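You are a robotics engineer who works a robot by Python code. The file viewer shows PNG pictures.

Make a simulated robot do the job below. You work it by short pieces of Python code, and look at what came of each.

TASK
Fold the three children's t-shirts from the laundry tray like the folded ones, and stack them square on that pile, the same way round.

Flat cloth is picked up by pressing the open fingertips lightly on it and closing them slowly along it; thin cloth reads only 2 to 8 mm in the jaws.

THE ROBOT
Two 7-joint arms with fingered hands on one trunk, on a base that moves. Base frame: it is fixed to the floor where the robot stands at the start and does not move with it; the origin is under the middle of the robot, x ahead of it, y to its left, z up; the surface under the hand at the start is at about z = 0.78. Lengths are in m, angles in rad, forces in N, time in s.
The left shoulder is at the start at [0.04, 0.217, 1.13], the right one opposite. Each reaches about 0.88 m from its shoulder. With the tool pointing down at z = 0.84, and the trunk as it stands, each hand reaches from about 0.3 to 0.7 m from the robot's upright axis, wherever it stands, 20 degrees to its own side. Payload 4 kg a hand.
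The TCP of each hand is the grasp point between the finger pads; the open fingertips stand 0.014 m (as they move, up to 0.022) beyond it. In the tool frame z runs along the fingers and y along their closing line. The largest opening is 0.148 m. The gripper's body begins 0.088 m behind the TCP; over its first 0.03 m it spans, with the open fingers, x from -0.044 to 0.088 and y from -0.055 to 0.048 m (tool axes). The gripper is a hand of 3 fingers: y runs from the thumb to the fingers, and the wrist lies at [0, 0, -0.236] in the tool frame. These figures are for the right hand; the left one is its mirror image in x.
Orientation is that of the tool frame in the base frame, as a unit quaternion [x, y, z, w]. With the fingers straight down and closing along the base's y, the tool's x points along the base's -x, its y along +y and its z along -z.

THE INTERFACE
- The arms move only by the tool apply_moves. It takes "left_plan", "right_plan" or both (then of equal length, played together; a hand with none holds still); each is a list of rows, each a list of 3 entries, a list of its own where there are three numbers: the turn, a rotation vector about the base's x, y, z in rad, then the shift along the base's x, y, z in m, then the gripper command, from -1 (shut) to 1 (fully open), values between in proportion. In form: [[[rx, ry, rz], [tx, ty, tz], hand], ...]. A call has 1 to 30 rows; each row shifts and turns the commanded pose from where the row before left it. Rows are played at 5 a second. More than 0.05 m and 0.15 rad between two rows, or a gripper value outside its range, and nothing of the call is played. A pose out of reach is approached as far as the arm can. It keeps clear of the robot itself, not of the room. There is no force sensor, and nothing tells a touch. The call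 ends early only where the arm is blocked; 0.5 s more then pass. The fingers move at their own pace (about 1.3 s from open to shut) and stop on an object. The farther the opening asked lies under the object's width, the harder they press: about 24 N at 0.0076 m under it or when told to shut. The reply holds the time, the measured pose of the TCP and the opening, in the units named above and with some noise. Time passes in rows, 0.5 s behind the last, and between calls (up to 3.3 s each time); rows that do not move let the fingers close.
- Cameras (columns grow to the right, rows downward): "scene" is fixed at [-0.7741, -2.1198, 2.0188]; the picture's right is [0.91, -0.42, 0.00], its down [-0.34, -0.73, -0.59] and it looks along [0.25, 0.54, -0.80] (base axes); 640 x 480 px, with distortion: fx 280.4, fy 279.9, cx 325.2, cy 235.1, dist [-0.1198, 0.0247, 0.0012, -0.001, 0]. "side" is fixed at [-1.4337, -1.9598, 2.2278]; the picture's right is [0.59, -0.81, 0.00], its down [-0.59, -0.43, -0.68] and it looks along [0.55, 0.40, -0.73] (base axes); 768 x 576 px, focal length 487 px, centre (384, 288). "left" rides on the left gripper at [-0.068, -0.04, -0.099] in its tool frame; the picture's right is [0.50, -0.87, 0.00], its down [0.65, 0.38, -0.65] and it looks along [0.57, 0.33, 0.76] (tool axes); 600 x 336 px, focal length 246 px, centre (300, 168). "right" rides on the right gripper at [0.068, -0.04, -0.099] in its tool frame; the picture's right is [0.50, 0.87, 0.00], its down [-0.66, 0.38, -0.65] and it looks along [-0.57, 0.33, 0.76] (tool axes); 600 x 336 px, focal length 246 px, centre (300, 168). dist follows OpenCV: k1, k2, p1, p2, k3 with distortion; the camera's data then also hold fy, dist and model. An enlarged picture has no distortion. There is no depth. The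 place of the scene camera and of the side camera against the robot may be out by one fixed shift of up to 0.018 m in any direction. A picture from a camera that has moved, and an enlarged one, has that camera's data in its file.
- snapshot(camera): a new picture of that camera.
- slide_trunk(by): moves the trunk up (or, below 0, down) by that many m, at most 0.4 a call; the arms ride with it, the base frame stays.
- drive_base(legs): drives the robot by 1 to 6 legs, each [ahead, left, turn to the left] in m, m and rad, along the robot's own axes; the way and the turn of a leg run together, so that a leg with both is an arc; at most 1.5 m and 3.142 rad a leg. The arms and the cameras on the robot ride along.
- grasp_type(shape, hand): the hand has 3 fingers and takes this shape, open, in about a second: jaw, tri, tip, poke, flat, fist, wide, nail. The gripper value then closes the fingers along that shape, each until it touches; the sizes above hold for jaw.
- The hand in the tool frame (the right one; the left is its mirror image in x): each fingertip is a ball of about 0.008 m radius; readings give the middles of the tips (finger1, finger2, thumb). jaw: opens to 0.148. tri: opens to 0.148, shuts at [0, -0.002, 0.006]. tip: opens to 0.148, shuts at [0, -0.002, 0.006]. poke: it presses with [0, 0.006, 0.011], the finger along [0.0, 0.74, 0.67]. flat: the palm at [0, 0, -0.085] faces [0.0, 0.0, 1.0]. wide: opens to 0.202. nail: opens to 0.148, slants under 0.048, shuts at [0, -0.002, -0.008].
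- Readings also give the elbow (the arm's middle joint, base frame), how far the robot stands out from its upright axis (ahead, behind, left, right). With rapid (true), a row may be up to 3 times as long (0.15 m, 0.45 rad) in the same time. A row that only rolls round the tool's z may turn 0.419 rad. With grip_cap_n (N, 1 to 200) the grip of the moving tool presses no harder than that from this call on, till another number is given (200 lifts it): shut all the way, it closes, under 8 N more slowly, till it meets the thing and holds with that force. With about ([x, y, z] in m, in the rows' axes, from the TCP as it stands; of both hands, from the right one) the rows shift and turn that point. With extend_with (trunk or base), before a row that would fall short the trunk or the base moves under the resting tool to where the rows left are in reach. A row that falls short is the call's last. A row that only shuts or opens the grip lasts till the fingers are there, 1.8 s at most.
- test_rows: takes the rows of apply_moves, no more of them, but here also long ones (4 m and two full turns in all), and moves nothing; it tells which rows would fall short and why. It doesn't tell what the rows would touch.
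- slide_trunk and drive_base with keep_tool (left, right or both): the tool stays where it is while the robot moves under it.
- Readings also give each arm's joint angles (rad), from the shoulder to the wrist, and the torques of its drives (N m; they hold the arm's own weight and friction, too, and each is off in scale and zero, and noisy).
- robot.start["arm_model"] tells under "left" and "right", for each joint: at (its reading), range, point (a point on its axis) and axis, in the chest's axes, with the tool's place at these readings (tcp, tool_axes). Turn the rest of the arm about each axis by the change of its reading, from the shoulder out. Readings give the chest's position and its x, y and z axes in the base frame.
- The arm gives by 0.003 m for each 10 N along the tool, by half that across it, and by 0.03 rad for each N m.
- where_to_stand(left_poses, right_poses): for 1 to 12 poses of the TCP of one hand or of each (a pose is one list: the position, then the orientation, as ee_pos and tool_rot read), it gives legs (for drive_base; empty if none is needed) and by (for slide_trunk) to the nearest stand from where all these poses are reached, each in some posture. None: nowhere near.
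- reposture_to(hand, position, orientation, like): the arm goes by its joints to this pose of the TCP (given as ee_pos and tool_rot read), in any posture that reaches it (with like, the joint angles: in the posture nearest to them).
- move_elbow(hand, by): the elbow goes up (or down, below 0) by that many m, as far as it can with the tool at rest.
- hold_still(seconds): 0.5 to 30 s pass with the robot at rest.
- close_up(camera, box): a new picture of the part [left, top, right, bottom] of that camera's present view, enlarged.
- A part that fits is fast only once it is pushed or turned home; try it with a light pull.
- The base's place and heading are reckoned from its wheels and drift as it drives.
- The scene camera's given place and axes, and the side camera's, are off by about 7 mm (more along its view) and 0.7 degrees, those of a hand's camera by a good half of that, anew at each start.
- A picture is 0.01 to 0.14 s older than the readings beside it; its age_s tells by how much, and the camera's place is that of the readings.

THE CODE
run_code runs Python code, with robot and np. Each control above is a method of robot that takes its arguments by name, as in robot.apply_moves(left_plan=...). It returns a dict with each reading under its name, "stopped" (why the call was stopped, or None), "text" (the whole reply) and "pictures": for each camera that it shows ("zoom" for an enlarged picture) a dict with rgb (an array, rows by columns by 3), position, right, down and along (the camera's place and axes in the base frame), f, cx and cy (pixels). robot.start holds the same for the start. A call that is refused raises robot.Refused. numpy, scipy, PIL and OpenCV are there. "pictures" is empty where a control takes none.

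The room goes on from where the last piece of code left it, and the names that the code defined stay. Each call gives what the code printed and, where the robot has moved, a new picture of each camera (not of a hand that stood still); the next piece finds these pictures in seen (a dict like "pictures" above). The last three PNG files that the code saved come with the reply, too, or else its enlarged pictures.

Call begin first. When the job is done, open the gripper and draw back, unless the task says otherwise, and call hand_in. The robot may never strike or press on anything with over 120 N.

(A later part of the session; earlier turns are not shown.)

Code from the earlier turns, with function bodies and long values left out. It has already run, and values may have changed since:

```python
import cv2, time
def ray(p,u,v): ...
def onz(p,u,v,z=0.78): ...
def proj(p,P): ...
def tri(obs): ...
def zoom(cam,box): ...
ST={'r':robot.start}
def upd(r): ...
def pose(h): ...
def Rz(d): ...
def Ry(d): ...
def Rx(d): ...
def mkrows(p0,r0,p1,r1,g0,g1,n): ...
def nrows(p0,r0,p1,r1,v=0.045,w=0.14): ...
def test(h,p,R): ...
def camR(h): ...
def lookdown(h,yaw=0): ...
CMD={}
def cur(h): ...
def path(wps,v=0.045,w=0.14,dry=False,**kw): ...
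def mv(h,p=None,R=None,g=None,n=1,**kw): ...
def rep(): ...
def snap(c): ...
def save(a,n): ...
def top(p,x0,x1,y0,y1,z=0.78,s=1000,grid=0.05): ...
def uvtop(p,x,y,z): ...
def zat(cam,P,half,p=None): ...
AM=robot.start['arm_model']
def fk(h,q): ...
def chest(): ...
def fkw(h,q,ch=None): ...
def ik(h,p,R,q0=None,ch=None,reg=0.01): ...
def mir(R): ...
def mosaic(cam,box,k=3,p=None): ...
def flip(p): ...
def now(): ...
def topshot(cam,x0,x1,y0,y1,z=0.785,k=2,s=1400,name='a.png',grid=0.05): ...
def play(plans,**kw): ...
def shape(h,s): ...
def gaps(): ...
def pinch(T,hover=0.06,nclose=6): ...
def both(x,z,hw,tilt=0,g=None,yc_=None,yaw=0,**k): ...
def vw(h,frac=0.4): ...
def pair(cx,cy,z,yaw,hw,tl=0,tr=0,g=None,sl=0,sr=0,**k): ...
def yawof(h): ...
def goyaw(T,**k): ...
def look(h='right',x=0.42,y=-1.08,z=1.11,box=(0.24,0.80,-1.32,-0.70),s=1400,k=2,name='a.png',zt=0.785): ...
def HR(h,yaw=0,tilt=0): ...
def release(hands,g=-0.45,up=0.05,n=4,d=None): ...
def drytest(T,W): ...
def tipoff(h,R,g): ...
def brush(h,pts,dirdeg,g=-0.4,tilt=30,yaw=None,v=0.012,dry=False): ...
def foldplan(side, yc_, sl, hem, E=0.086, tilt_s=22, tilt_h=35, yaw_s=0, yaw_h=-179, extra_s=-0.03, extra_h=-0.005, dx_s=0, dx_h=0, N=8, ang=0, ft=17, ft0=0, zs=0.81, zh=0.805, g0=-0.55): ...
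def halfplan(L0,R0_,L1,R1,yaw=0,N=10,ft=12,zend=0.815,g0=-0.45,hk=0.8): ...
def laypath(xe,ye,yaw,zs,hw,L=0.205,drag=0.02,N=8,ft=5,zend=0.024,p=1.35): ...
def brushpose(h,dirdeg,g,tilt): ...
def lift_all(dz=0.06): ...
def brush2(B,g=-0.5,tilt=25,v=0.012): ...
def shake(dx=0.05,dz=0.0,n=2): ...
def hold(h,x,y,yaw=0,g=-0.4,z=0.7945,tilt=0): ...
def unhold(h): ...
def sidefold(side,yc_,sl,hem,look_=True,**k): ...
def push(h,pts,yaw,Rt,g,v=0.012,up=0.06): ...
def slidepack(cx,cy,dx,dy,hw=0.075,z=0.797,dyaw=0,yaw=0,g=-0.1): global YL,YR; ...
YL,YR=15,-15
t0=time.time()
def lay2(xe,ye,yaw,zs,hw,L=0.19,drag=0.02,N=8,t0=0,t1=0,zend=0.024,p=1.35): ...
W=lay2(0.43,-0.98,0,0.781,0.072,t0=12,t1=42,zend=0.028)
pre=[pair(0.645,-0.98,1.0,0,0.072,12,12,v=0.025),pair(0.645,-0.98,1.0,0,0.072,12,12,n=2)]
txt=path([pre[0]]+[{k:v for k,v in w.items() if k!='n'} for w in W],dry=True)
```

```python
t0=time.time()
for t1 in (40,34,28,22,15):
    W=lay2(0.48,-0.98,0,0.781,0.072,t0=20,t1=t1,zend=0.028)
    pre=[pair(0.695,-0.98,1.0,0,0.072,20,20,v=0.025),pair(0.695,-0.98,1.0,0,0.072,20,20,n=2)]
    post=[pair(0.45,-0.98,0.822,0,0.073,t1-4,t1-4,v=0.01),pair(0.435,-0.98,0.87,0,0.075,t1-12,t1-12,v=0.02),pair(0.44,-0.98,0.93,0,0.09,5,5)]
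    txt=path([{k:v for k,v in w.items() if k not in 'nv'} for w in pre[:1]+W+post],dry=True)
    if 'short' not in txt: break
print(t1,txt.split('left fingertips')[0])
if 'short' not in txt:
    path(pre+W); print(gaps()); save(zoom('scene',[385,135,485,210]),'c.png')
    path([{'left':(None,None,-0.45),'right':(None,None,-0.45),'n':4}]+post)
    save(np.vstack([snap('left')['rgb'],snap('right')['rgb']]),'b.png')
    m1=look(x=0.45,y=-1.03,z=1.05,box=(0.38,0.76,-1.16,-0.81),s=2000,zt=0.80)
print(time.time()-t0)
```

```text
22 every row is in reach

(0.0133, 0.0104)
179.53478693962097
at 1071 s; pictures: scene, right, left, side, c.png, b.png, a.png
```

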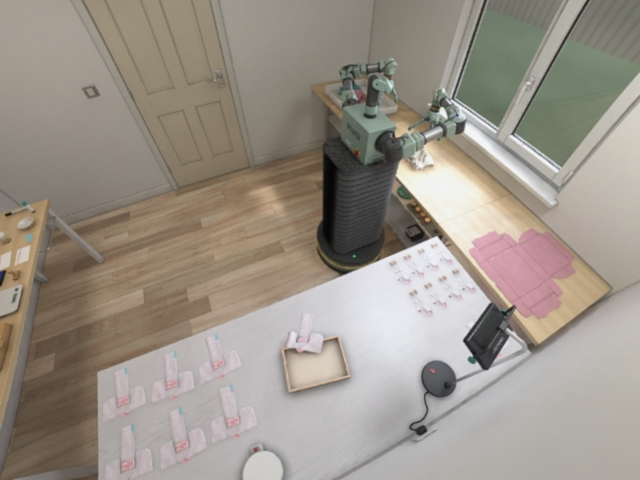

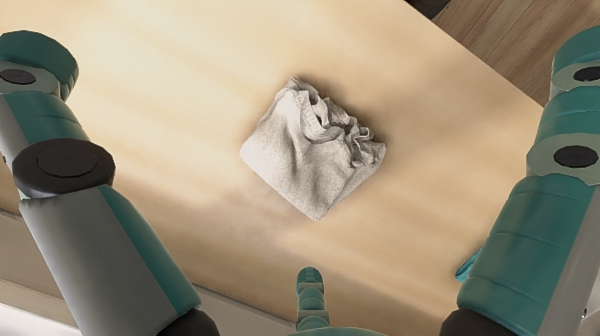

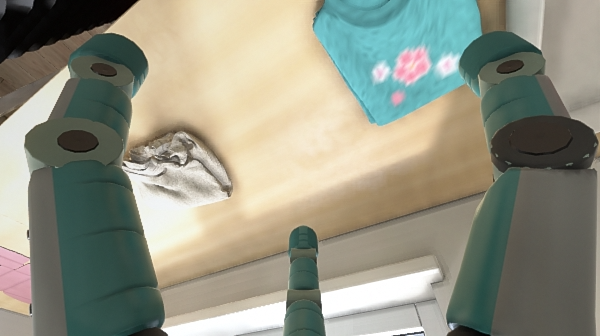

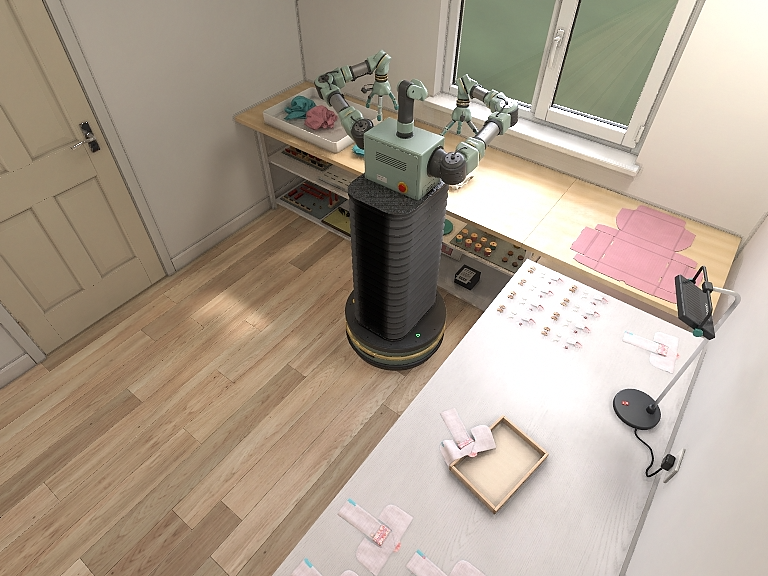

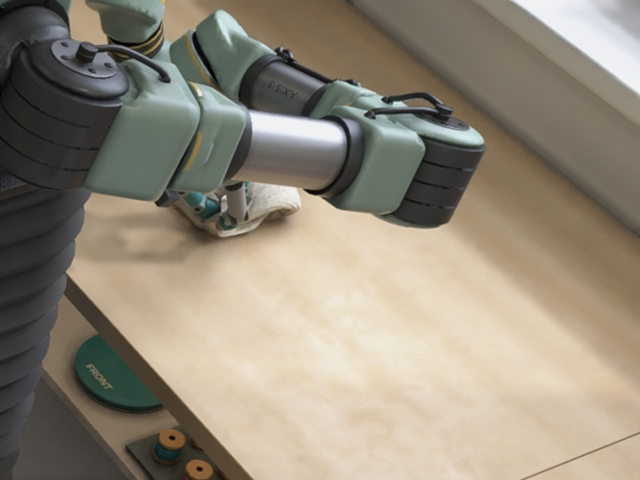

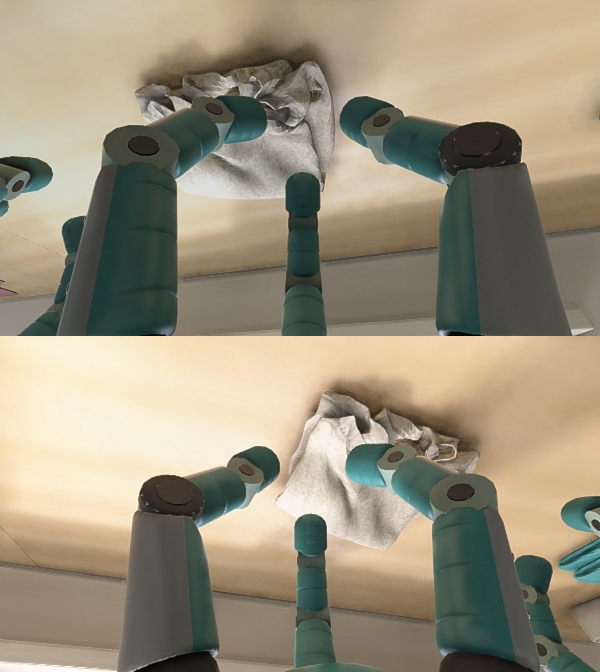

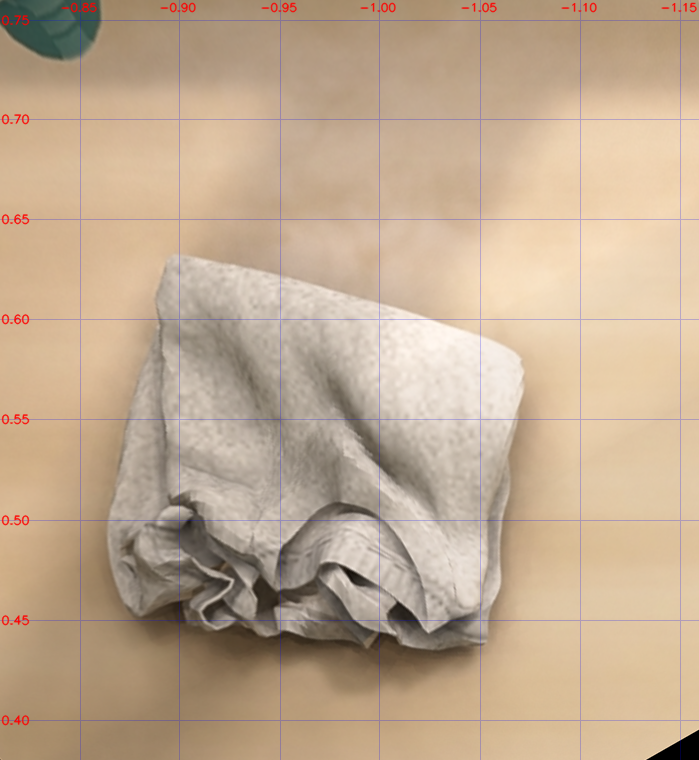

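```python
t0=time.time()
goyaw({'right':([0.52,-1.16,0.86],60,None,1)})
c1=flip(zat('right',[0.52,-1.02,0.80],0.07))
goyaw({'right':([0.45,-1.3,1.0],0,None,1),'left':([0.54,-0.79,0.86],-60,None,1)})
c2=flip(zat('left',[0.54,-0.91,0.80],0.07))
save(np.hstack([c1['rgb'],c2['rgb']]),'a.png'); print(time.time()-t0,now())
```

```text
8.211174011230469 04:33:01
at 1075 s; pictures: scene, right, left, side, a.png
```

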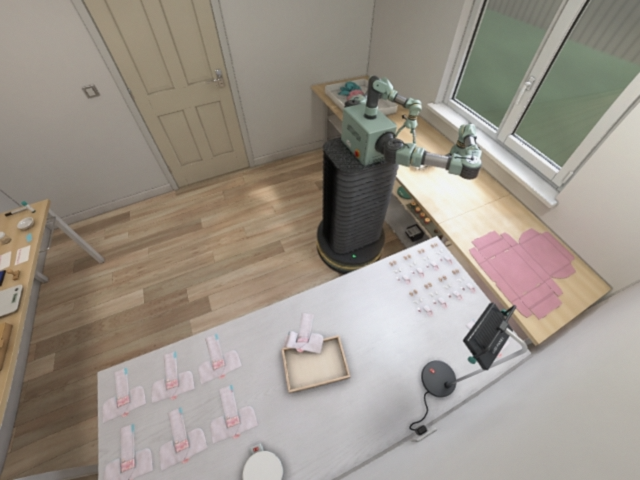

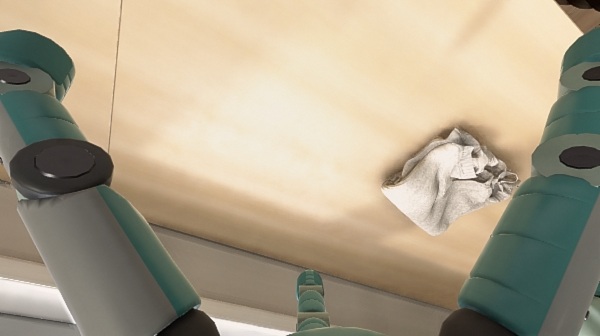

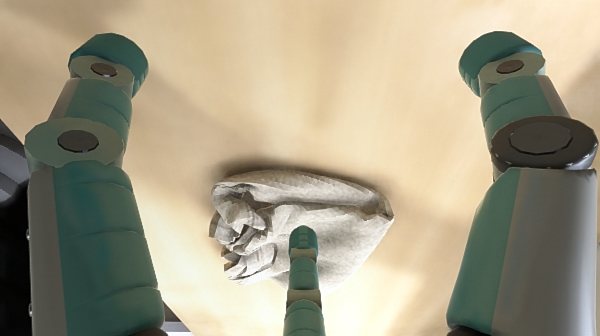

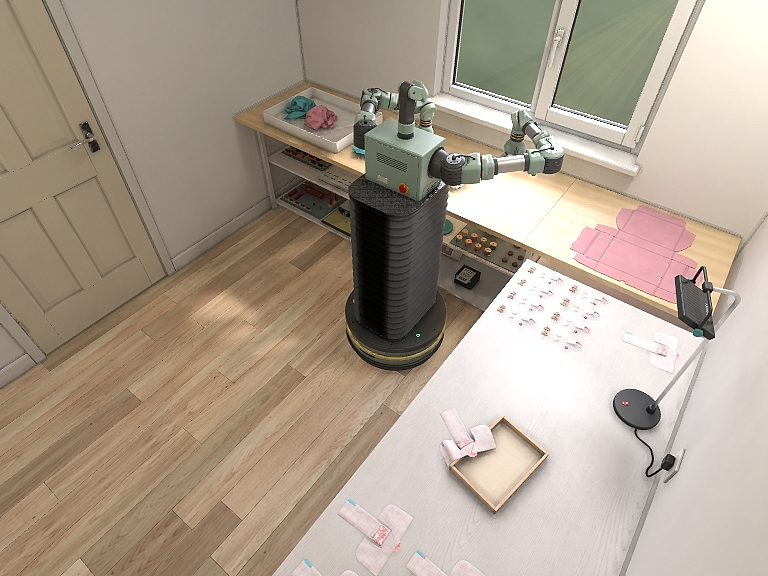

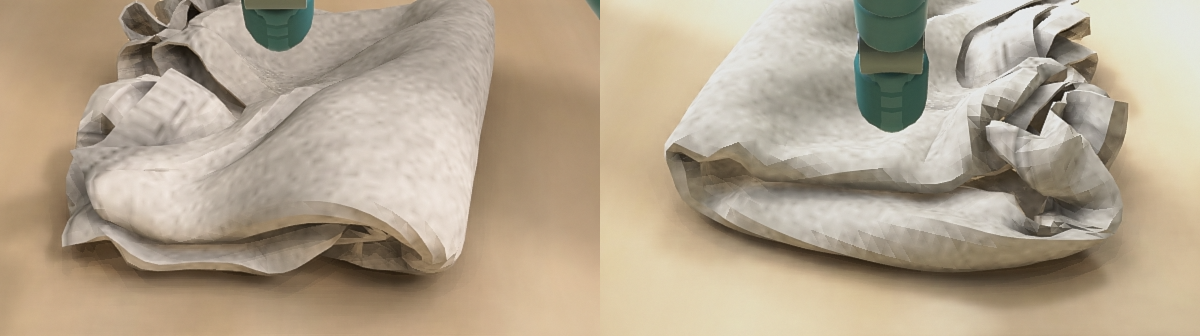

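```python
t0=time.time()
path([{'left':([0.45,-0.65,1.0],HR('left',0),None)}])
shape('right','jaw')
push('right',[(0.545,-0.968,0.807),(0.49,-0.966,0.803),(0.45,-0.965,0.797),(0.40,-0.965,0.793)],270,Ry(14),0.45)
m1=look(x=0.42,y=-1.03,z=1.05,box=(0.32,0.70,-1.16,-0.81),s=2000,zt=0.80); print(time.time()-t0)
```

```text
104.92104387283325
at 1103 s; pictures: scene, right, left, side, a.png
```

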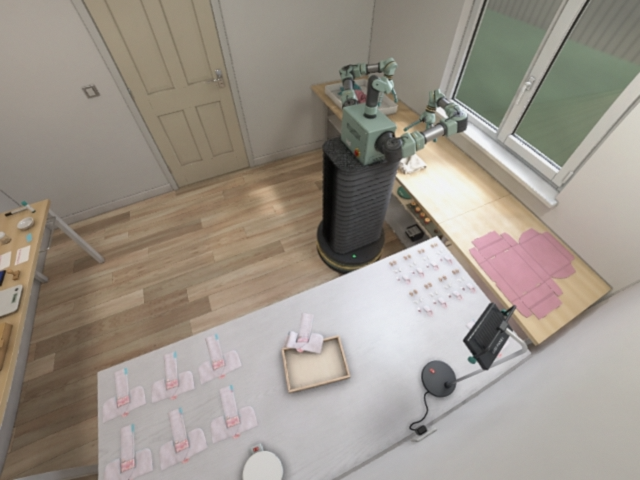

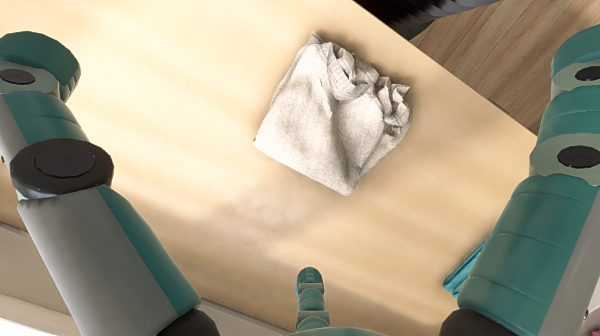

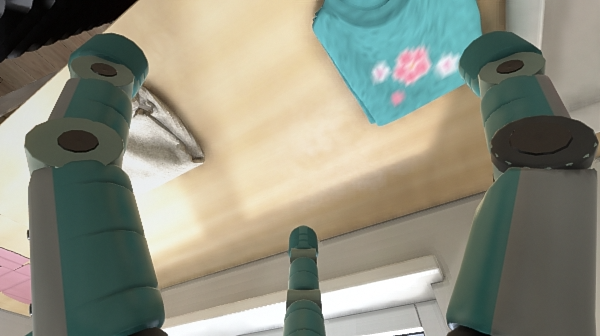

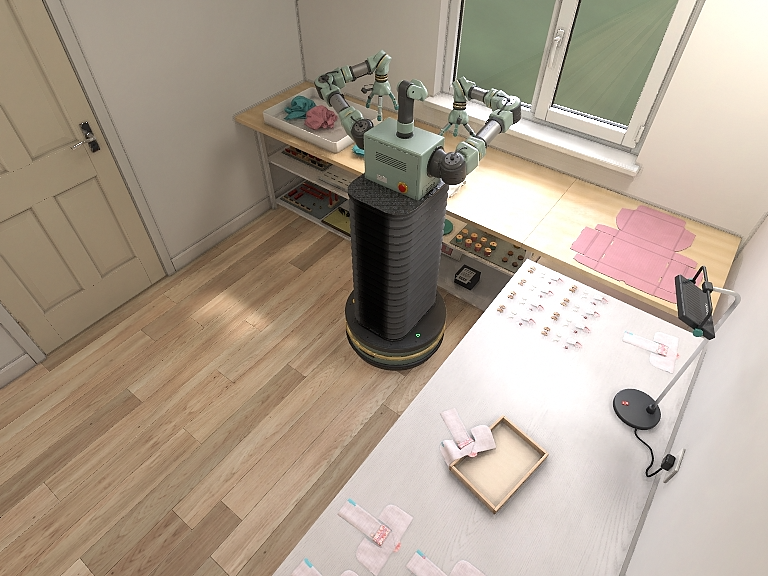

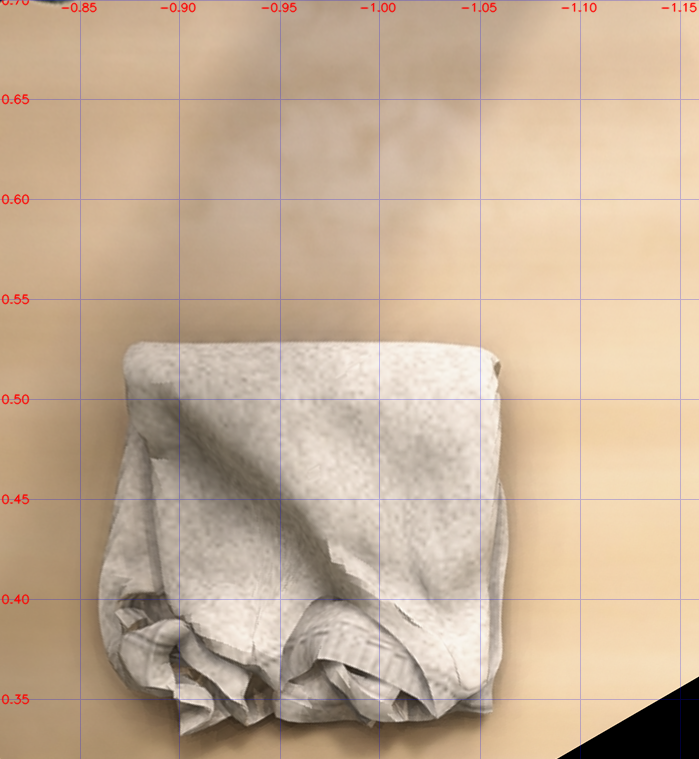

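```python
t0=time.time()
slidepack(0.445,-0.965,-0.085,0,hw=0.068,z=0.799)
goyaw({'left':([0.40,-0.86,0.98],-90,None,-0.2),'right':([0.40,-1.08,0.98],90,None,-0.2)})
upd(robot.drive_base(legs=[[-0.22,0.035,0]])); CMD.clear(); rep()
YL,YR=-90,90
for tilt in (45,55,65):
    print(tilt,path([pair(0.22,-0.965,0.9,0,0.075,tilt/2,tilt/2),pair(0.20,-0.965,0.83,0,0.072,tilt,tilt),pair(0.265,-0.965,0.79,0,0.072,tilt,tilt)],dry=True))
print(time.time()-t0)
```

```text
left [ 0.1802 -0.8227  0.9808] z [-0.    0.01 -1.  ] y [-1.  0.  0.] gap 0.0605 q [1.808, 0.672, -1.716, 2.183, -1.97, 1.777, 0.941] elb [0.1247, -0.5496, 1.2442]
right [ 0.1794 -1.0468  0.9823] z [ 0. -0. -1.] y [-1.  0. -0.] gap 0.0606 q [1.895, 0.445, -1.815, 2.107, -1.848, 1.6, 1.124] elb [0.151, -1.3168, 1.2761]
t 1116.5 base [-0.212, -0.9664, -0.008] chest [-0.2101, -0.9689, 1.1749]
45 left hand would fall short: row 5, 6 (row 5: joint 5 at its end (1 is at the shoulder); short by 0.017 m and 0.087 rad; another posture of the arm reaches the last pose; with extend_with the robot looks for a place from which the rows are in reach)
right hand would fall short: row 5, 6 (row 5: joint 3, 5 at its end (1 is at the shoulder); short by 0.009 m and 0.052 rad; another posture of the arm reaches the last pose; with extend_with the robot looks for a place from which the rows are in reach)
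left fingertips at the last pose, as now bent (base frame): [[0.255, -0.861, 0.773], [0.255, -0.926, 0.773], [0.295, -0.893, 0.814]]
right fingertips at the last pose, as now bent (base frame): [[0.254, -1.069, 0.772], [0.254, -1.003, 0.772], [0.294, -1.036, 0.813]]
55 left hand would fall short: row 6, 7, 8 (row 6: joint 5 at its end (1 is at the shoulder); short by 0.016 m and 0.105 rad; another posture of the arm reaches the last pose; with extend_with the robot looks for a place from which the rows are in reach)
right hand would fall short: row 6, 7, 8 (row 6: joint 5 at its end (1 is at the shoulder); short by 0.015 m and 0.105 rad; another posture of the arm reaches the last pose; with extend_with the robot looks for a place from which the rows are in reach)
left fingertips at the last pose, as now bent (base frame): [[0.259, -0.861, 0.771], [0.259, -0.926, 0.771], [0.29, -0.893, 0.819]]
right fingertips at the last pose, as now bent (base frame): [[0.257, -1.069, 0.771], [0.257, -1.003, 0.771], [0.29, -1.036, 0.817]]
65 left hand would fall short: row 6, 7, 8, 9, 10 (row 6: joint 5 at its end (1 is at the shoulder); short by 0.006 m and 0.035 rad; another posture of the arm reaches the last pose; with extend_with the robot looks for a place from which the rows are in reach)
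right hand would fall short: row 7, 8, 9, 10 (row 7: joint 3, 5 at its end (1 is at the shoulder); short by 0.016 m and 0.122 rad; another posture of the arm reaches the last pose; with extend_with the robot looks for a place from which the rows are in reach)
left fingertips at the last pose, as now bent (base frame): [[0.262, -0.861, 0.77], [0.262, -0.926, 0.77], [0.285, -0.893, 0.823]]
right fingertips at the last pose, as now bent (base frame): [[0.261, -1.069, 0.77], [0.261, -1.003, 0.77], [0.285, -1.036, 0.821]]
45.69228553771973
at 1116 s; pictures: scene, right, left, side
```

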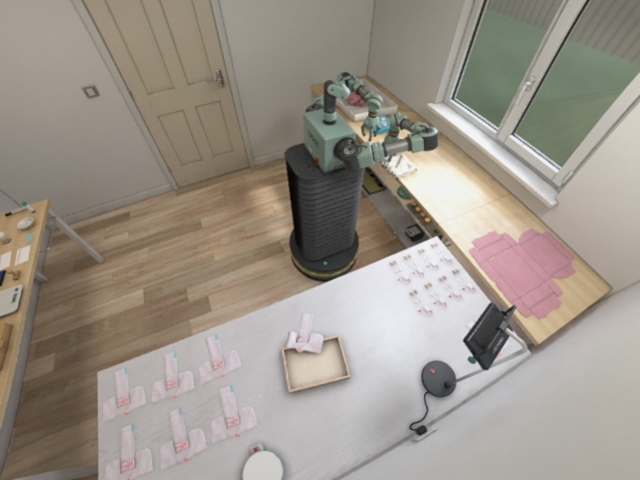

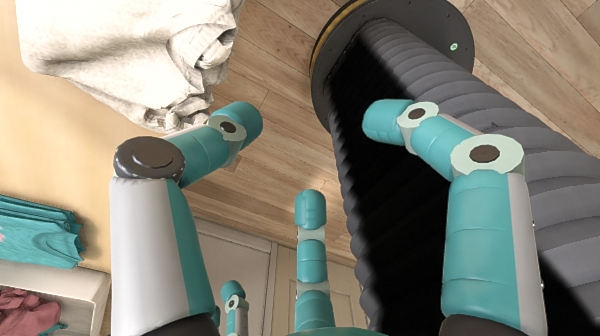

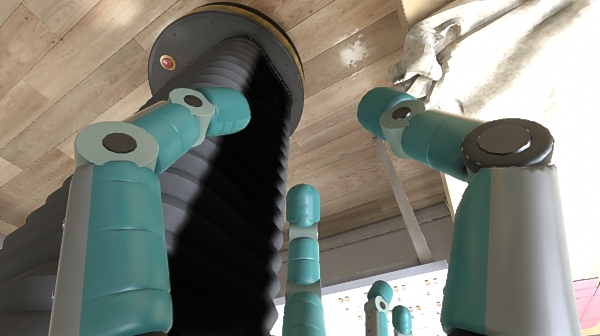

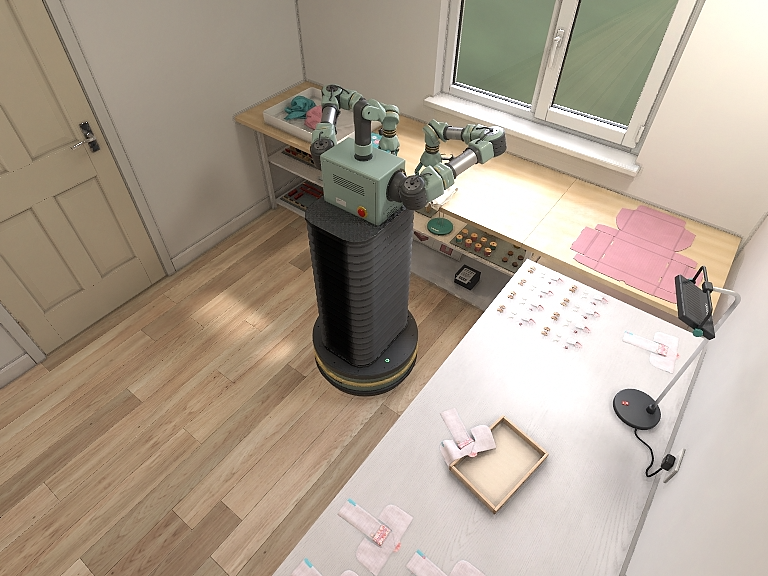

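```python
lo,hi=np.array(AM['right']['range']).T
def ikpath(h,poses,ch,q0):
    q=np.array(q0); worst=0; Q=[]
    for p,R in poses:
        q,e1,e2=ik(h,np.array(p),R,q,ch=ch,reg=0.02); worst=max(worst,e1+e2*0.2); Q.append(q)
    return worst,Q
for cz in (1.17,1.05,0.95):
  for inw in (0,20,35):
    for tilt in (50,65):
      ch=(np.array([-0.21,-0.965,cz]),np.eye(3))
      poses=[([0.2+0.065*s,-1.037,0.93-0.14*s],Rz(inw*s)*HR('right',90,tilt*s)) for s in np.linspace(0,1,6)]
      w,Q=ikpath('right',poses,ch,ST['r']['right_joint angles'])
      print(cz,inw,tilt,round(w,3),Q[-1].round(2),fkw('right',Q[-1],ch)[2][3].round(2))
```

```text
1.17 0 50 0.064 [ 1.73 -0.07 -2.52  2.01 -2.81  1.46  2.11] [ 0.19 -1.14  1.21]
1.17 0 65 0.114 [ 1.71 -0.2  -2.52  1.96 -2.81  1.69  2.12] [ 0.18 -1.09  1.2 ]
1.17 20 50 0.086 [ 0.68  0.73 -1.11  2.03 -2.81  1.08  0.43] [ 0.02 -1.41  0.96]
1.17 20 65 0.153 [ 1.79  0.   -2.52  2.01 -2.81  1.24  1.91] [ 0.19 -1.16  1.23]
1.17 35 50 0.039 [ 0.37  0.63 -0.76  2.04 -2.81  1.09 -0.04] [-0.04 -1.38  0.89]
1.17 35 65 0.065 [-0.08  0.07 -0.12  2.05 -2.81  1.09 -0.85] [-0.17 -1.2   0.81]
1.05 0 50 0.028 [ 2.06 -0.07 -2.52  2.28 -2.81  1.43  2.26] [ 0.16 -1.14  1.2 ]
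1.05 0 65 0.072 [ 2.04 -0.26 -2.52  2.25 -2.81  1.71  2.32] [ 0.15 -1.07  1.19]
1.05 20 50 0.055 [ 1.83  0.51 -2.16  2.28 -2.81  1.24  1.42] [ 0.15 -1.34  1.12]
1.05 20 65 0.081 [-0.14 -0.35  0.17  2.28 -2.81  1.23 -1.19] [-0.19 -1.06  0.71]
1.05 35 50 0.027 [ 1.12  0.81 -1.39  2.28 -2.81  1.24  0.57] [ 0.07 -1.43  0.94]
1.05 35 65 0.047 [ 0.18  0.44 -0.33  2.28 -2.81  1.23 -0.34] [-0.09 -1.33  0.73]
0.95 0 50 0.0 [ 2.14  0.21 -2.25  2.41 -2.81  1.61  1.91] [ 0.14 -1.23  1.13]
0.95 0 65 0.035 [ 2.33 -0.24 -2.52  2.42 -2.81  1.57  2.45] [ 0.09 -1.08  1.18]
0.95 20 50 0.015 [ 2.03  0.53 -2.12  2.42 -2.81  1.34  1.48] [ 0.12 -1.34  1.09]
0.95 20 65 0.078 [ 1.91  0.67 -1.95  2.42 -2.81  1.33  1.28] [ 0.11 -1.39  1.04]
0.95 35 50 0.0 [ 1.72  0.77 -1.81  2.42 -2.78  1.23  0.99] [ 0.1  -1.42  0.99]
0.95 35 65 0.033 [ 0.81  0.79 -0.82  2.42 -2.81  1.33  0.31] [ 0.04 -1.43  0.78]
at 1116 s; pictures: none, as the robot has not moved
```

```python
for bx in (-0.30,-0.38,-0.45):
 for cz in (1.08,1.0,0.92):
  out=[]
  for inw,tilt in ((0,45),(0,55),(0,65),(15,55)):
      ch=(np.array([bx,-0.965,cz]),np.eye(3))
      poses=[([bx+0.42+(0.265-bx-0.42)*s,-1.037,0.88-0.09*s],Rz(inw*s)*HR('right',90,tilt*s)) for s in np.linspace(0,1,6)]
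      w,Q=ikpath('right',poses,ch,[1.9,0.5,-1.7,2.0,-2.0,1.8,1.0])
      out.append((inw,tilt,round(float(w),3),float(Q[-1][4].round(2)),float(Q[-1][5].round(2)),float(Q[-1][2].round(2))))
  print(bx,cz,out)
```

```text
-0.3 1.08 [(0, 45, 0.003, -2.81, 1.17, -2.52), (0, 55, 0.039, -2.81, 1.3, -2.52), (0, 65, 0.074, -2.81, 1.45, -2.52), (15, 55, 0.06, -2.81, 1.05, -2.3)]
-0.3 1.0 [(0, 45, 0.0, -2.81, 1.55, -2.03), (0, 55, 0.016, -2.81, 1.27, -2.52), (0, 65, 0.05, -2.81, 1.42, -2.52), (15, 55, 0.035, -2.81, 1.12, -2.26)]
-0.3 0.92 [(0, 45, 0.0, -2.69, 1.67, -1.83), (0, 55, 0.0, -2.81, 1.5, -2.2), (0, 65, 0.024, -2.81, 1.35, -2.52), (15, 55, 0.006, -2.81, 1.18, -2.2)]
-0.38 1.08 [(0, 45, 0.0, -2.81, 1.27, -2.06), (0, 55, 0.02, -2.81, 1.09, -2.52), (0, 65, 0.057, -2.81, 1.21, -2.52), (15, 55, 0.035, -2.81, 0.9, -2.15)]
-0.38 1.0 [(0, 45, 0.0, -2.75, 1.44, -1.86), (0, 55, 0.001, -2.81, 1.1, -2.5), (0, 65, 0.037, -2.81, 1.21, -2.52), (15, 55, 0.014, -2.81, 0.98, -2.17)]
-0.38 0.92 [(0, 45, 0.0, -2.61, 1.5, -1.8), (0, 55, 0.0, -2.81, 1.45, -1.97), (0, 65, 0.014, -2.81, 1.17, -2.52), (15, 55, 0.0, -2.8, 1.28, -1.72)]
-0.45 1.08 [(0, 45, 0.0, -2.72, 1.16, -1.84), (0, 55, 0.0, -2.81, 0.92, -2.5), (0, 65, 0.038, -2.81, 1.01, -2.52), (15, 55, 0.011, -2.81, 0.77, -2.04)]
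-0.45 1.0 [(0, 45, 0.0, -2.62, 1.26, -1.81), (0, 55, 0.0, -2.81, 1.17, -2.06), (0, 65, 0.021, -2.81, 1.02, -2.52), (15, 55, 0.0, -2.8, 1.01, -1.72)]
-0.45 0.92 [(0, 45, 0.0, -2.5, 1.35, -1.76), (0, 55, 0.0, -2.77, 1.35, -1.8), (0, 65, 0.001, -2.81, 1.01, -2.51), (15, 55, 0.0, -2.65, 1.1, -1.67)]
at 1116 s; pictures: none, as the robot has not moved
```

```python
t0=time.time()
upd(robot.drive_base(legs=[[-0.12,0,0]])); CMD.clear()
upd(robot.slide_trunk(by=-0.19)); CMD.clear(); rep()
W=[pair(0.13,-0.965,0.83,0,0.075,20,20),pair(0.18,-0.965,0.81,0,0.072,45,45),pair(0.265,-0.965,0.79,0,0.072,45,45)]
print(path(W,dry=True))
path(W[:2]+[pair(0.18,-0.965,0.81,0,0.072,45,45,g=0.3)]); rep()
save(zoom('scene',[370,140,470,215]),'a.png'); print(time.time()-t0)
```

```text
left [ 0.0586 -0.823   0.7917] z [-0.  0. -1.] y [-1.    0.01  0.  ] gap 0.0605 q [1.81, 0.672, -1.714, 2.18, -1.969, 1.778, 0.937] elb [0.0049, -0.5513, 1.0525]
right [ 0.0568 -1.0477  0.7943] z [ 0. -0. -1.] y [-1.    0.01 -0.  ] gap 0.0606 q [1.897, 0.445, -1.815, 2.105, -1.847, 1.602, 1.121] elb [0.0254, -1.3196, 1.0916]
t 1121.3 base [-0.3373, -0.9679, -0.008] chest [-0.3314, -0.9683, 0.9849]
every row is in reach
left fingertips at the last pose, as now bent (base frame): [[0.256, -0.86, 0.773], [0.256, -0.925, 0.773], [0.296, -0.892, 0.814]]
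right fingertips at the last pose, as now bent (base frame): [[0.256, -1.068, 0.771], [0.256, -1.002, 0.771], [0.296, -1.035, 0.811]]
left [ 0.1809 -0.8918  0.8101] z [ 0.7   0.   -0.71] y [-0.71 -0.   -0.7 ] gap 0.0943 q [1.852, 0.421, -1.927, 2.269, -2.845, 1.794, 1.415] elb [0.0421, -0.6292, 1.076]
right [ 0.1802 -1.036   0.8087] z [ 0.71 -0.   -0.71] y [-0.71 -0.   -0.71] gap 0.0936 q [1.955, 0.335, -2.051, 2.244, -2.759, 1.646, 1.574] elb [0.0329, -1.2836, 1.1068]
t 1123.5 base [-0.3373, -0.9679, -0.008] chest [-0.3314, -0.9686, 0.9851]
8.117355346679688
at 1123 s; pictures: scene, right, left, side, a.png
```

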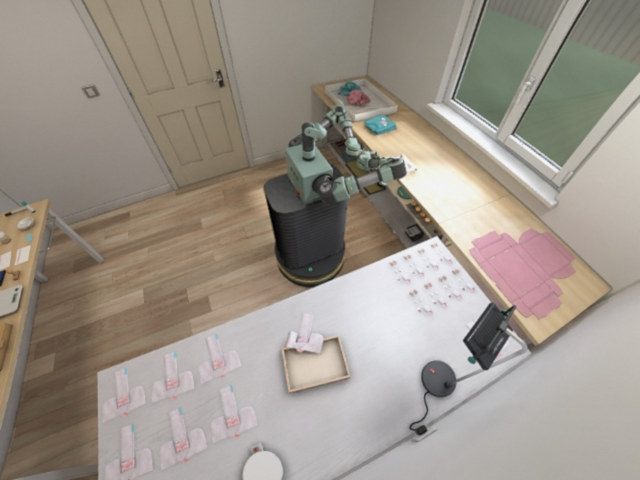

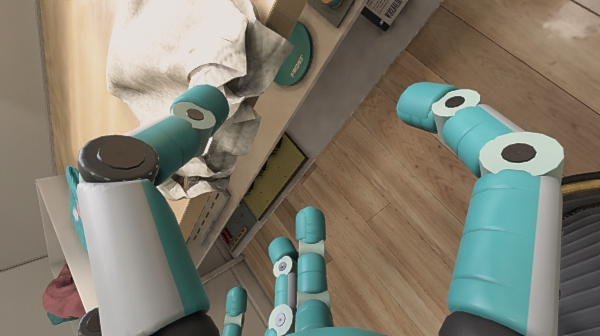

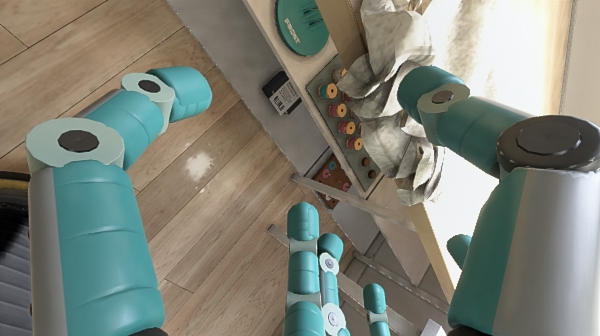

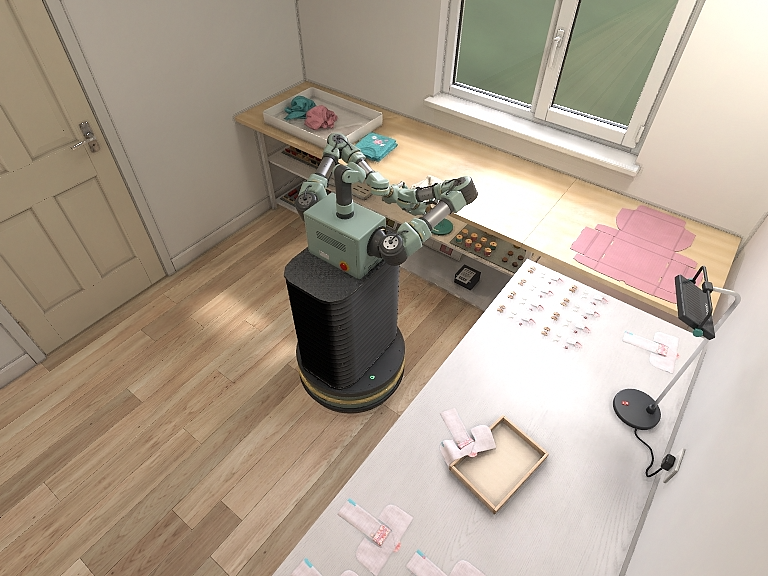

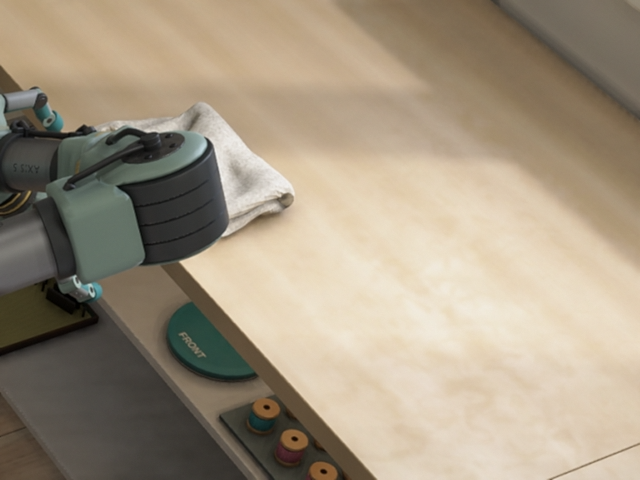

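```python
pr=mosaic('right',[60,0,340,260],2); pl=mosaic('left',[280,0,560,260],2)
save(np.hstack([top(pl,0.2,0.42,-1.15,-0.78,0.781,1800,0.02),top(pr,0.2,0.42,-1.15,-0.78,0.781,1800,0.02)]),'a.png')
```

```text
at 1123 s; pictures: a.png
```

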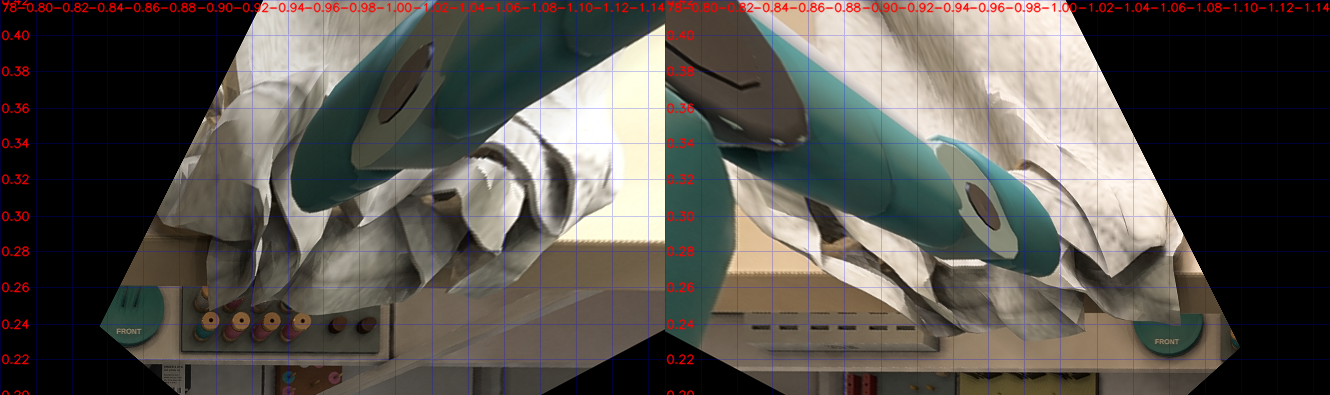

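```python
t0=time.time()
def clamp(cy,hw,xe=0.277,yaw=0,g=0.35,zc=0.785,depth=0.012):
    x=xe-depth
    path([pair(x-0.06,cy,zc,yaw,hw,45,45,g=g,v=0.03),pair(x,cy,zc,yaw,hw,45,45,v=0.015),pair(x,cy,zc+0.004,yaw,hw,45,45,g=-0.3,n=4),pair(x,cy,zc+0.011,yaw,hw,45,45,g=-1,n=5),pair(x,cy,zc+0.011,yaw,hw,45,45,n=2)])
    print('clamp',gaps(),ST['r']['left_ee_pos'],ST['r']['right_ee_pos'])
clamp(-0.967,0.0725)
save(np.vstack([snap('left')['rgb'],snap('right')['rgb']]),'b.png')
path([pair(0.27,-0.967,0.83,0,0.0725,42,42,v=0.015),pair(0.30,-0.967,0.90,0,0.073,35,35,v=0.025)])
print(gaps()); save(zoom('scene',[370,130,470,205]),'a.png'); print(time.time()-t0)
```

```text
clamp (0.0175, 0.02) [0.2658, -0.8934, 0.7959] [0.2655, -1.0385, 0.7939]
(0.0136, 0.0175)
75.81436467170715
at 1130 s; pictures: scene, right, left, side, b.png, a.png
```

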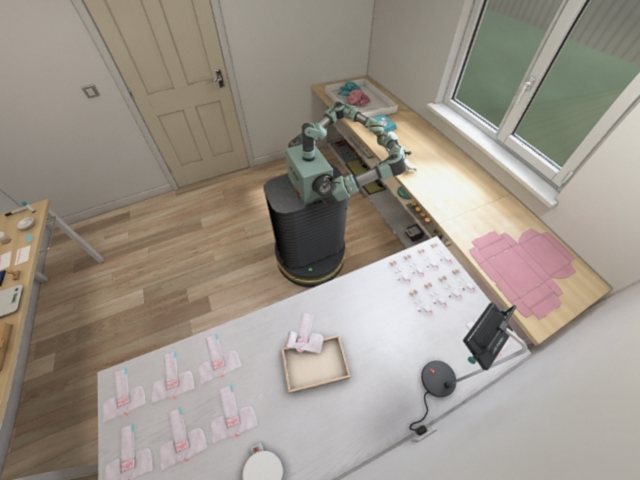

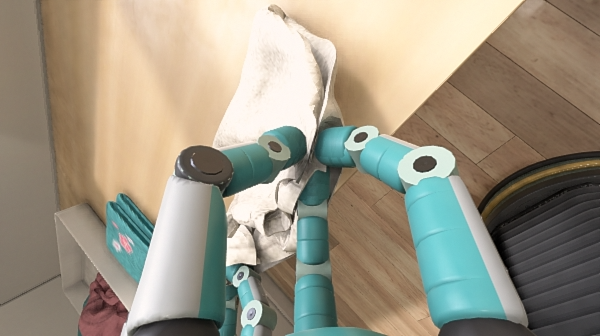

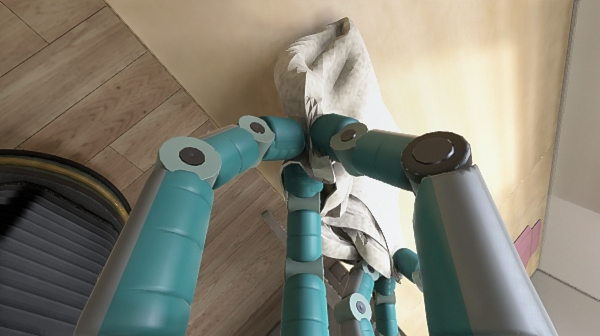

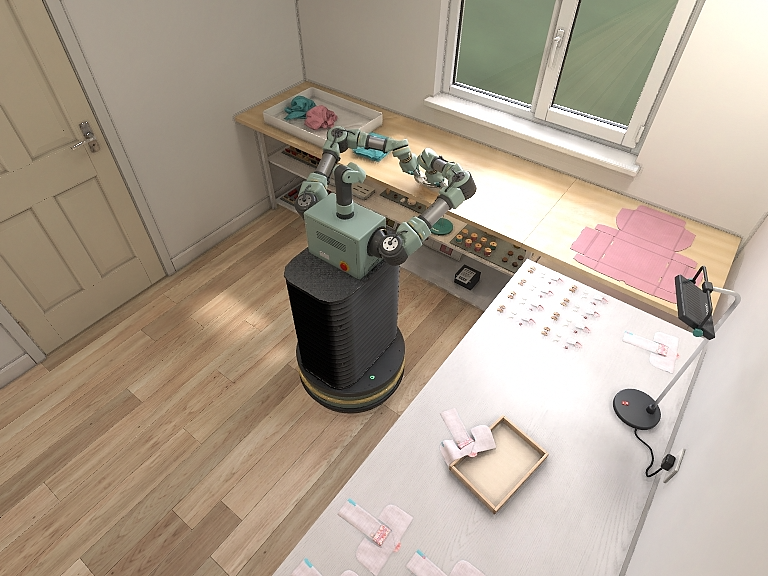

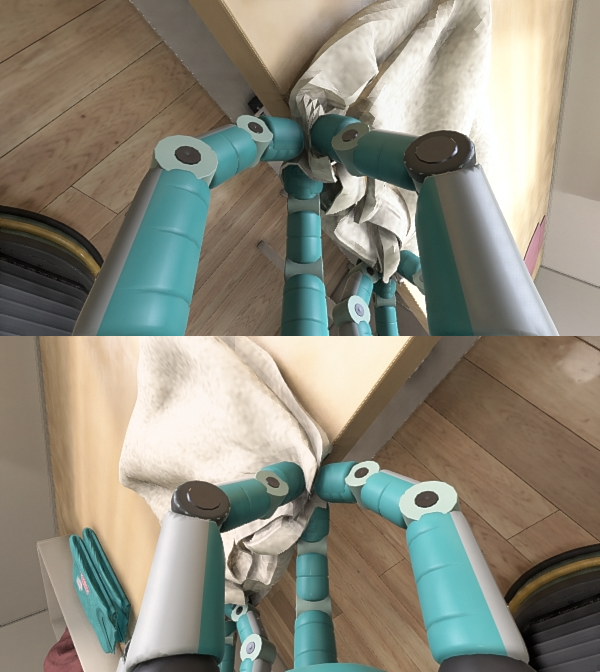

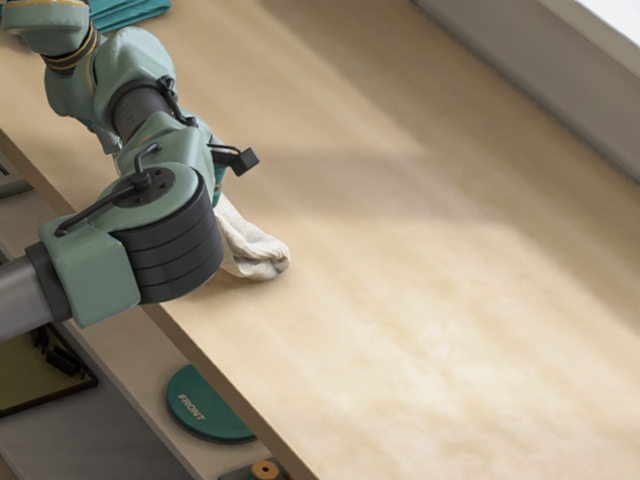

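```python
t0=time.time()
def lay3(xe,ye,yaw,zs,hw,L=0.19,drag=0.02,N=8,t0=0,t1=0,zend=0.024,p=1.5,sgn=1):
    d=sgn*np.array([np.cos(np.radians(yaw)),np.sin(np.radians(yaw))]); D=L+drag; W=[]
    for i in range(N+1):
        a=np.pi/2*i/N; u=np.sin(a)**(2/p); w=max(np.cos(a),0)**(2/p)
        xy=np.array([xe,ye])-d*D*(1-u); z=zs+zend+(L-zend)*w; t=t0+(t1-t0)*i/N
        W.append(pair(xy[0],xy[1],z,yaw,hw,t,t,n=2))
    return W
def strip(W): return [{k:v for k,v in w.items() if k not in('n','v')} for w in W]
path([pair(0.34,-0.967,0.99,0,0.073,30,30,v=0.03)])
upd(robot.drive_base(legs=[[0.31,0,0]],keep_tool='both')); CMD.clear(); rep()
W=[pair(0.34,-0.967,0.985,0,0.073,0,0)]+lay3(0.55,-0.967,0,0.781,0.073,L=0.18,drag=0.03,t0=0,t1=-12,zend=0.027)
txt=path(strip(W),dry=True); print(txt.split('left fingertips')[0])
if 'short' not in txt:
    path(W); save(zoom('scene',[385,135,485,210]),'c.png')
    path([{'left':(None,None,-0.5),'right':(None,None,-0.5),'n':4},pair(0.575,-0.967,0.825,0,0.073,-8,-8,v=0.01),pair(0.58,-0.967,0.88,0,0.075,0,0,v=0.02)])
    upd(robot.slide_trunk(by=0.19)); CMD.clear()
    m1=look(x=0.38,y=-1.02,z=1.05,box=(0.28,0.66,-1.16,-0.79),s=2000,zt=0.80)
print(time.time()-t0)
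```

```text
left [ 0.3461 -0.8933  0.9901] z [ 0.5  -0.   -0.87] y [-0.87  0.   -0.5 ] gap 0.0136 q [2.316, 0.468, -1.511, 2.311, -1.923, 1.894, 1.246] elb [0.2703, -0.6172, 1.2187]
right [ 0.3445 -1.0389  0.9881] z [ 0.5   0.   -0.86] y [-0.86  0.01 -0.5 ] gap 0.0175 q [2.419, 0.426, -1.634, 2.299, -1.833, 1.714, 1.319] elb [0.2442, -1.3131, 1.2429]
t 1138.9 base [-0.0227, -0.9702, -0.015] chest [-0.018, -0.9704, 0.9857]
every row is in reach

223.6674928665161
at 1155 s; pictures: scene, right, left, side, c.png, a.png
```

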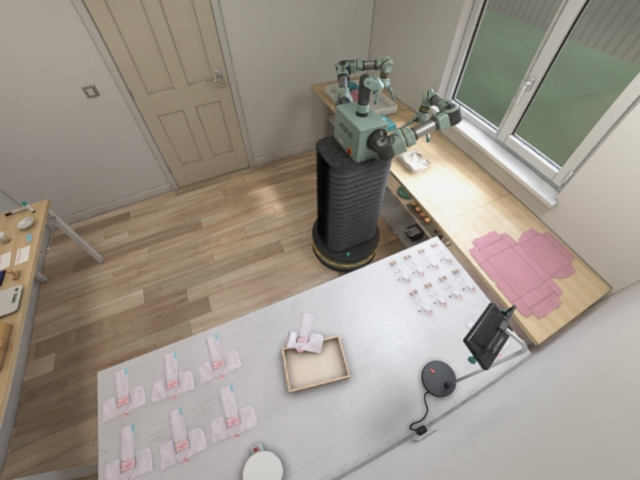

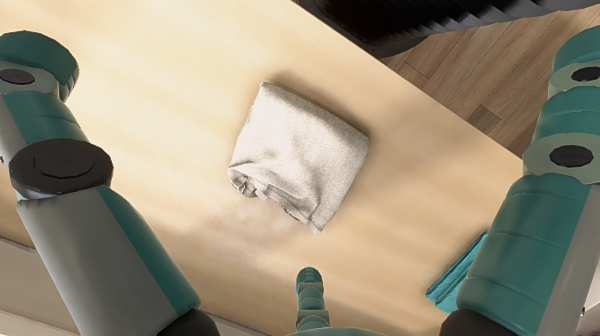

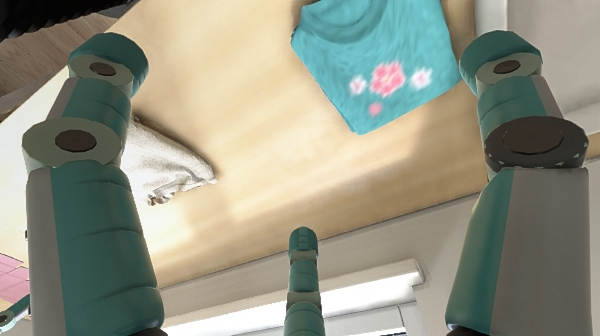

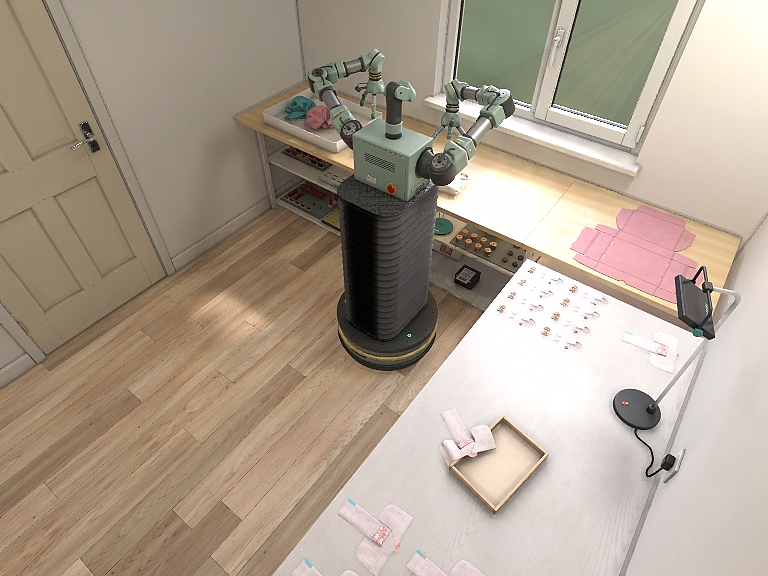

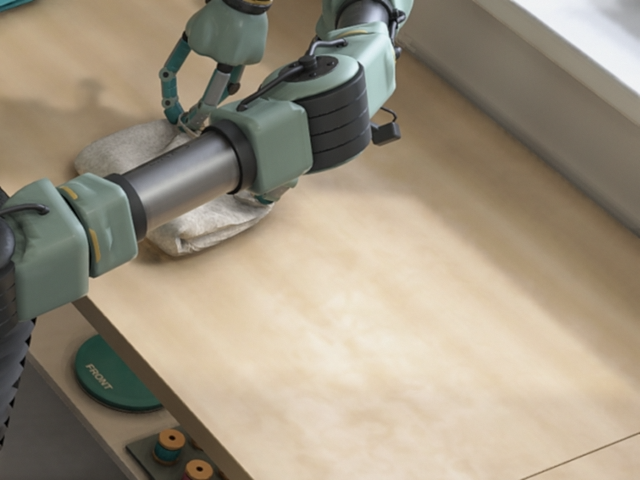

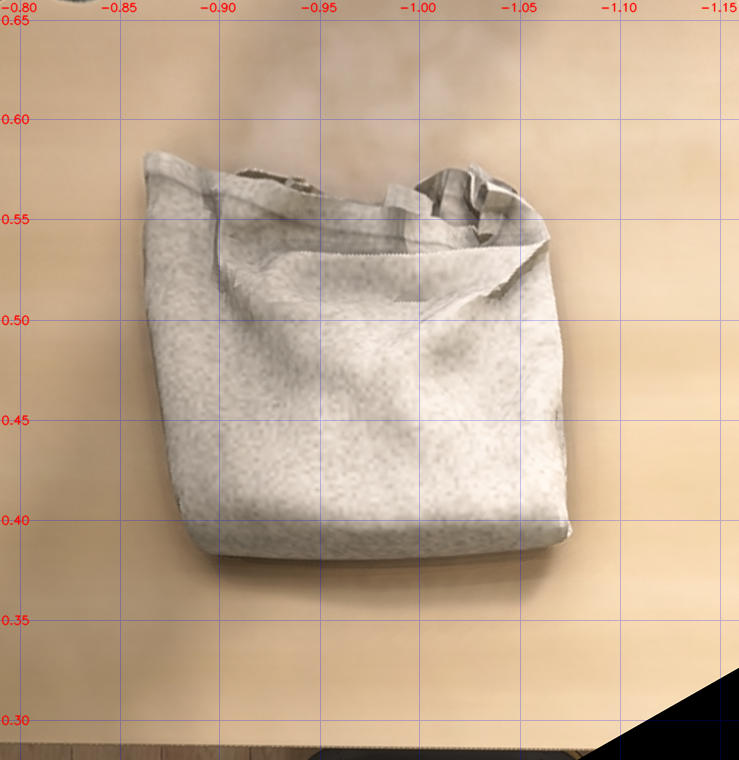

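```python
t0=time.time()
upd(robot.drive_base(legs=[[0.03,0,0.012]])); CMD.clear()
def spin(cx,cy,y0,y1,dx=0,dy=0,g=0.62,z=0.7985,h='right'):
    shape(h,'jaw')
    goyaw({h:([cx,cy,0.88],y0,None,g)})
    path([{h:([cx,cy,0.83],None,None),'v':0.03},{h:([cx,cy,z],None,None),'v':0.01}])
    N=6; path([{h:([cx+dx*i/N,cy+dy*i/N,z],HR(h,y0+(y1-y0)*i/N),None)} for i in range(1,N+1)],w=0.13)
    path([{h:([cx+dx,cy+dy,0.87],None,None),'v':0.02}])
spin(0.475,-0.969,10,190,dx=-0.04,dy=-0.0)
m1=look(x=0.38,y=-1.02,z=1.05,box=(0.28,0.66,-1.16,-0.79),s=2000,zt=0.80); rep(); print(time.time()-t0)
```

```text
left [ 0.4215 -0.5685  1.0815] z [ 0.  0. -1.] y [ 0.01 -1.   -0.  ] gap 0.1473 q [2.204, 1.19, -1.923, 1.88, -2.033, 2.147, 1.501] elb [0.1838, -0.4239, 1.2702]
right [ 0.3805 -1.0202  1.0491] z [-0.25 -0.14 -0.96] y [-0.02  0.99 -0.14] gap 0.2015 q [2.302, 0.143, -2.217, 1.841, -1.103, 1.454, 2.309] elb [0.3349, -1.2136, 1.4117]
t 1177.6 base [0.0091, -0.9701, 0.001] chest [0.0141, -0.9682, 1.1802]
378.67265462875366
at 1178 s; pictures: scene, left, side, a.png
```

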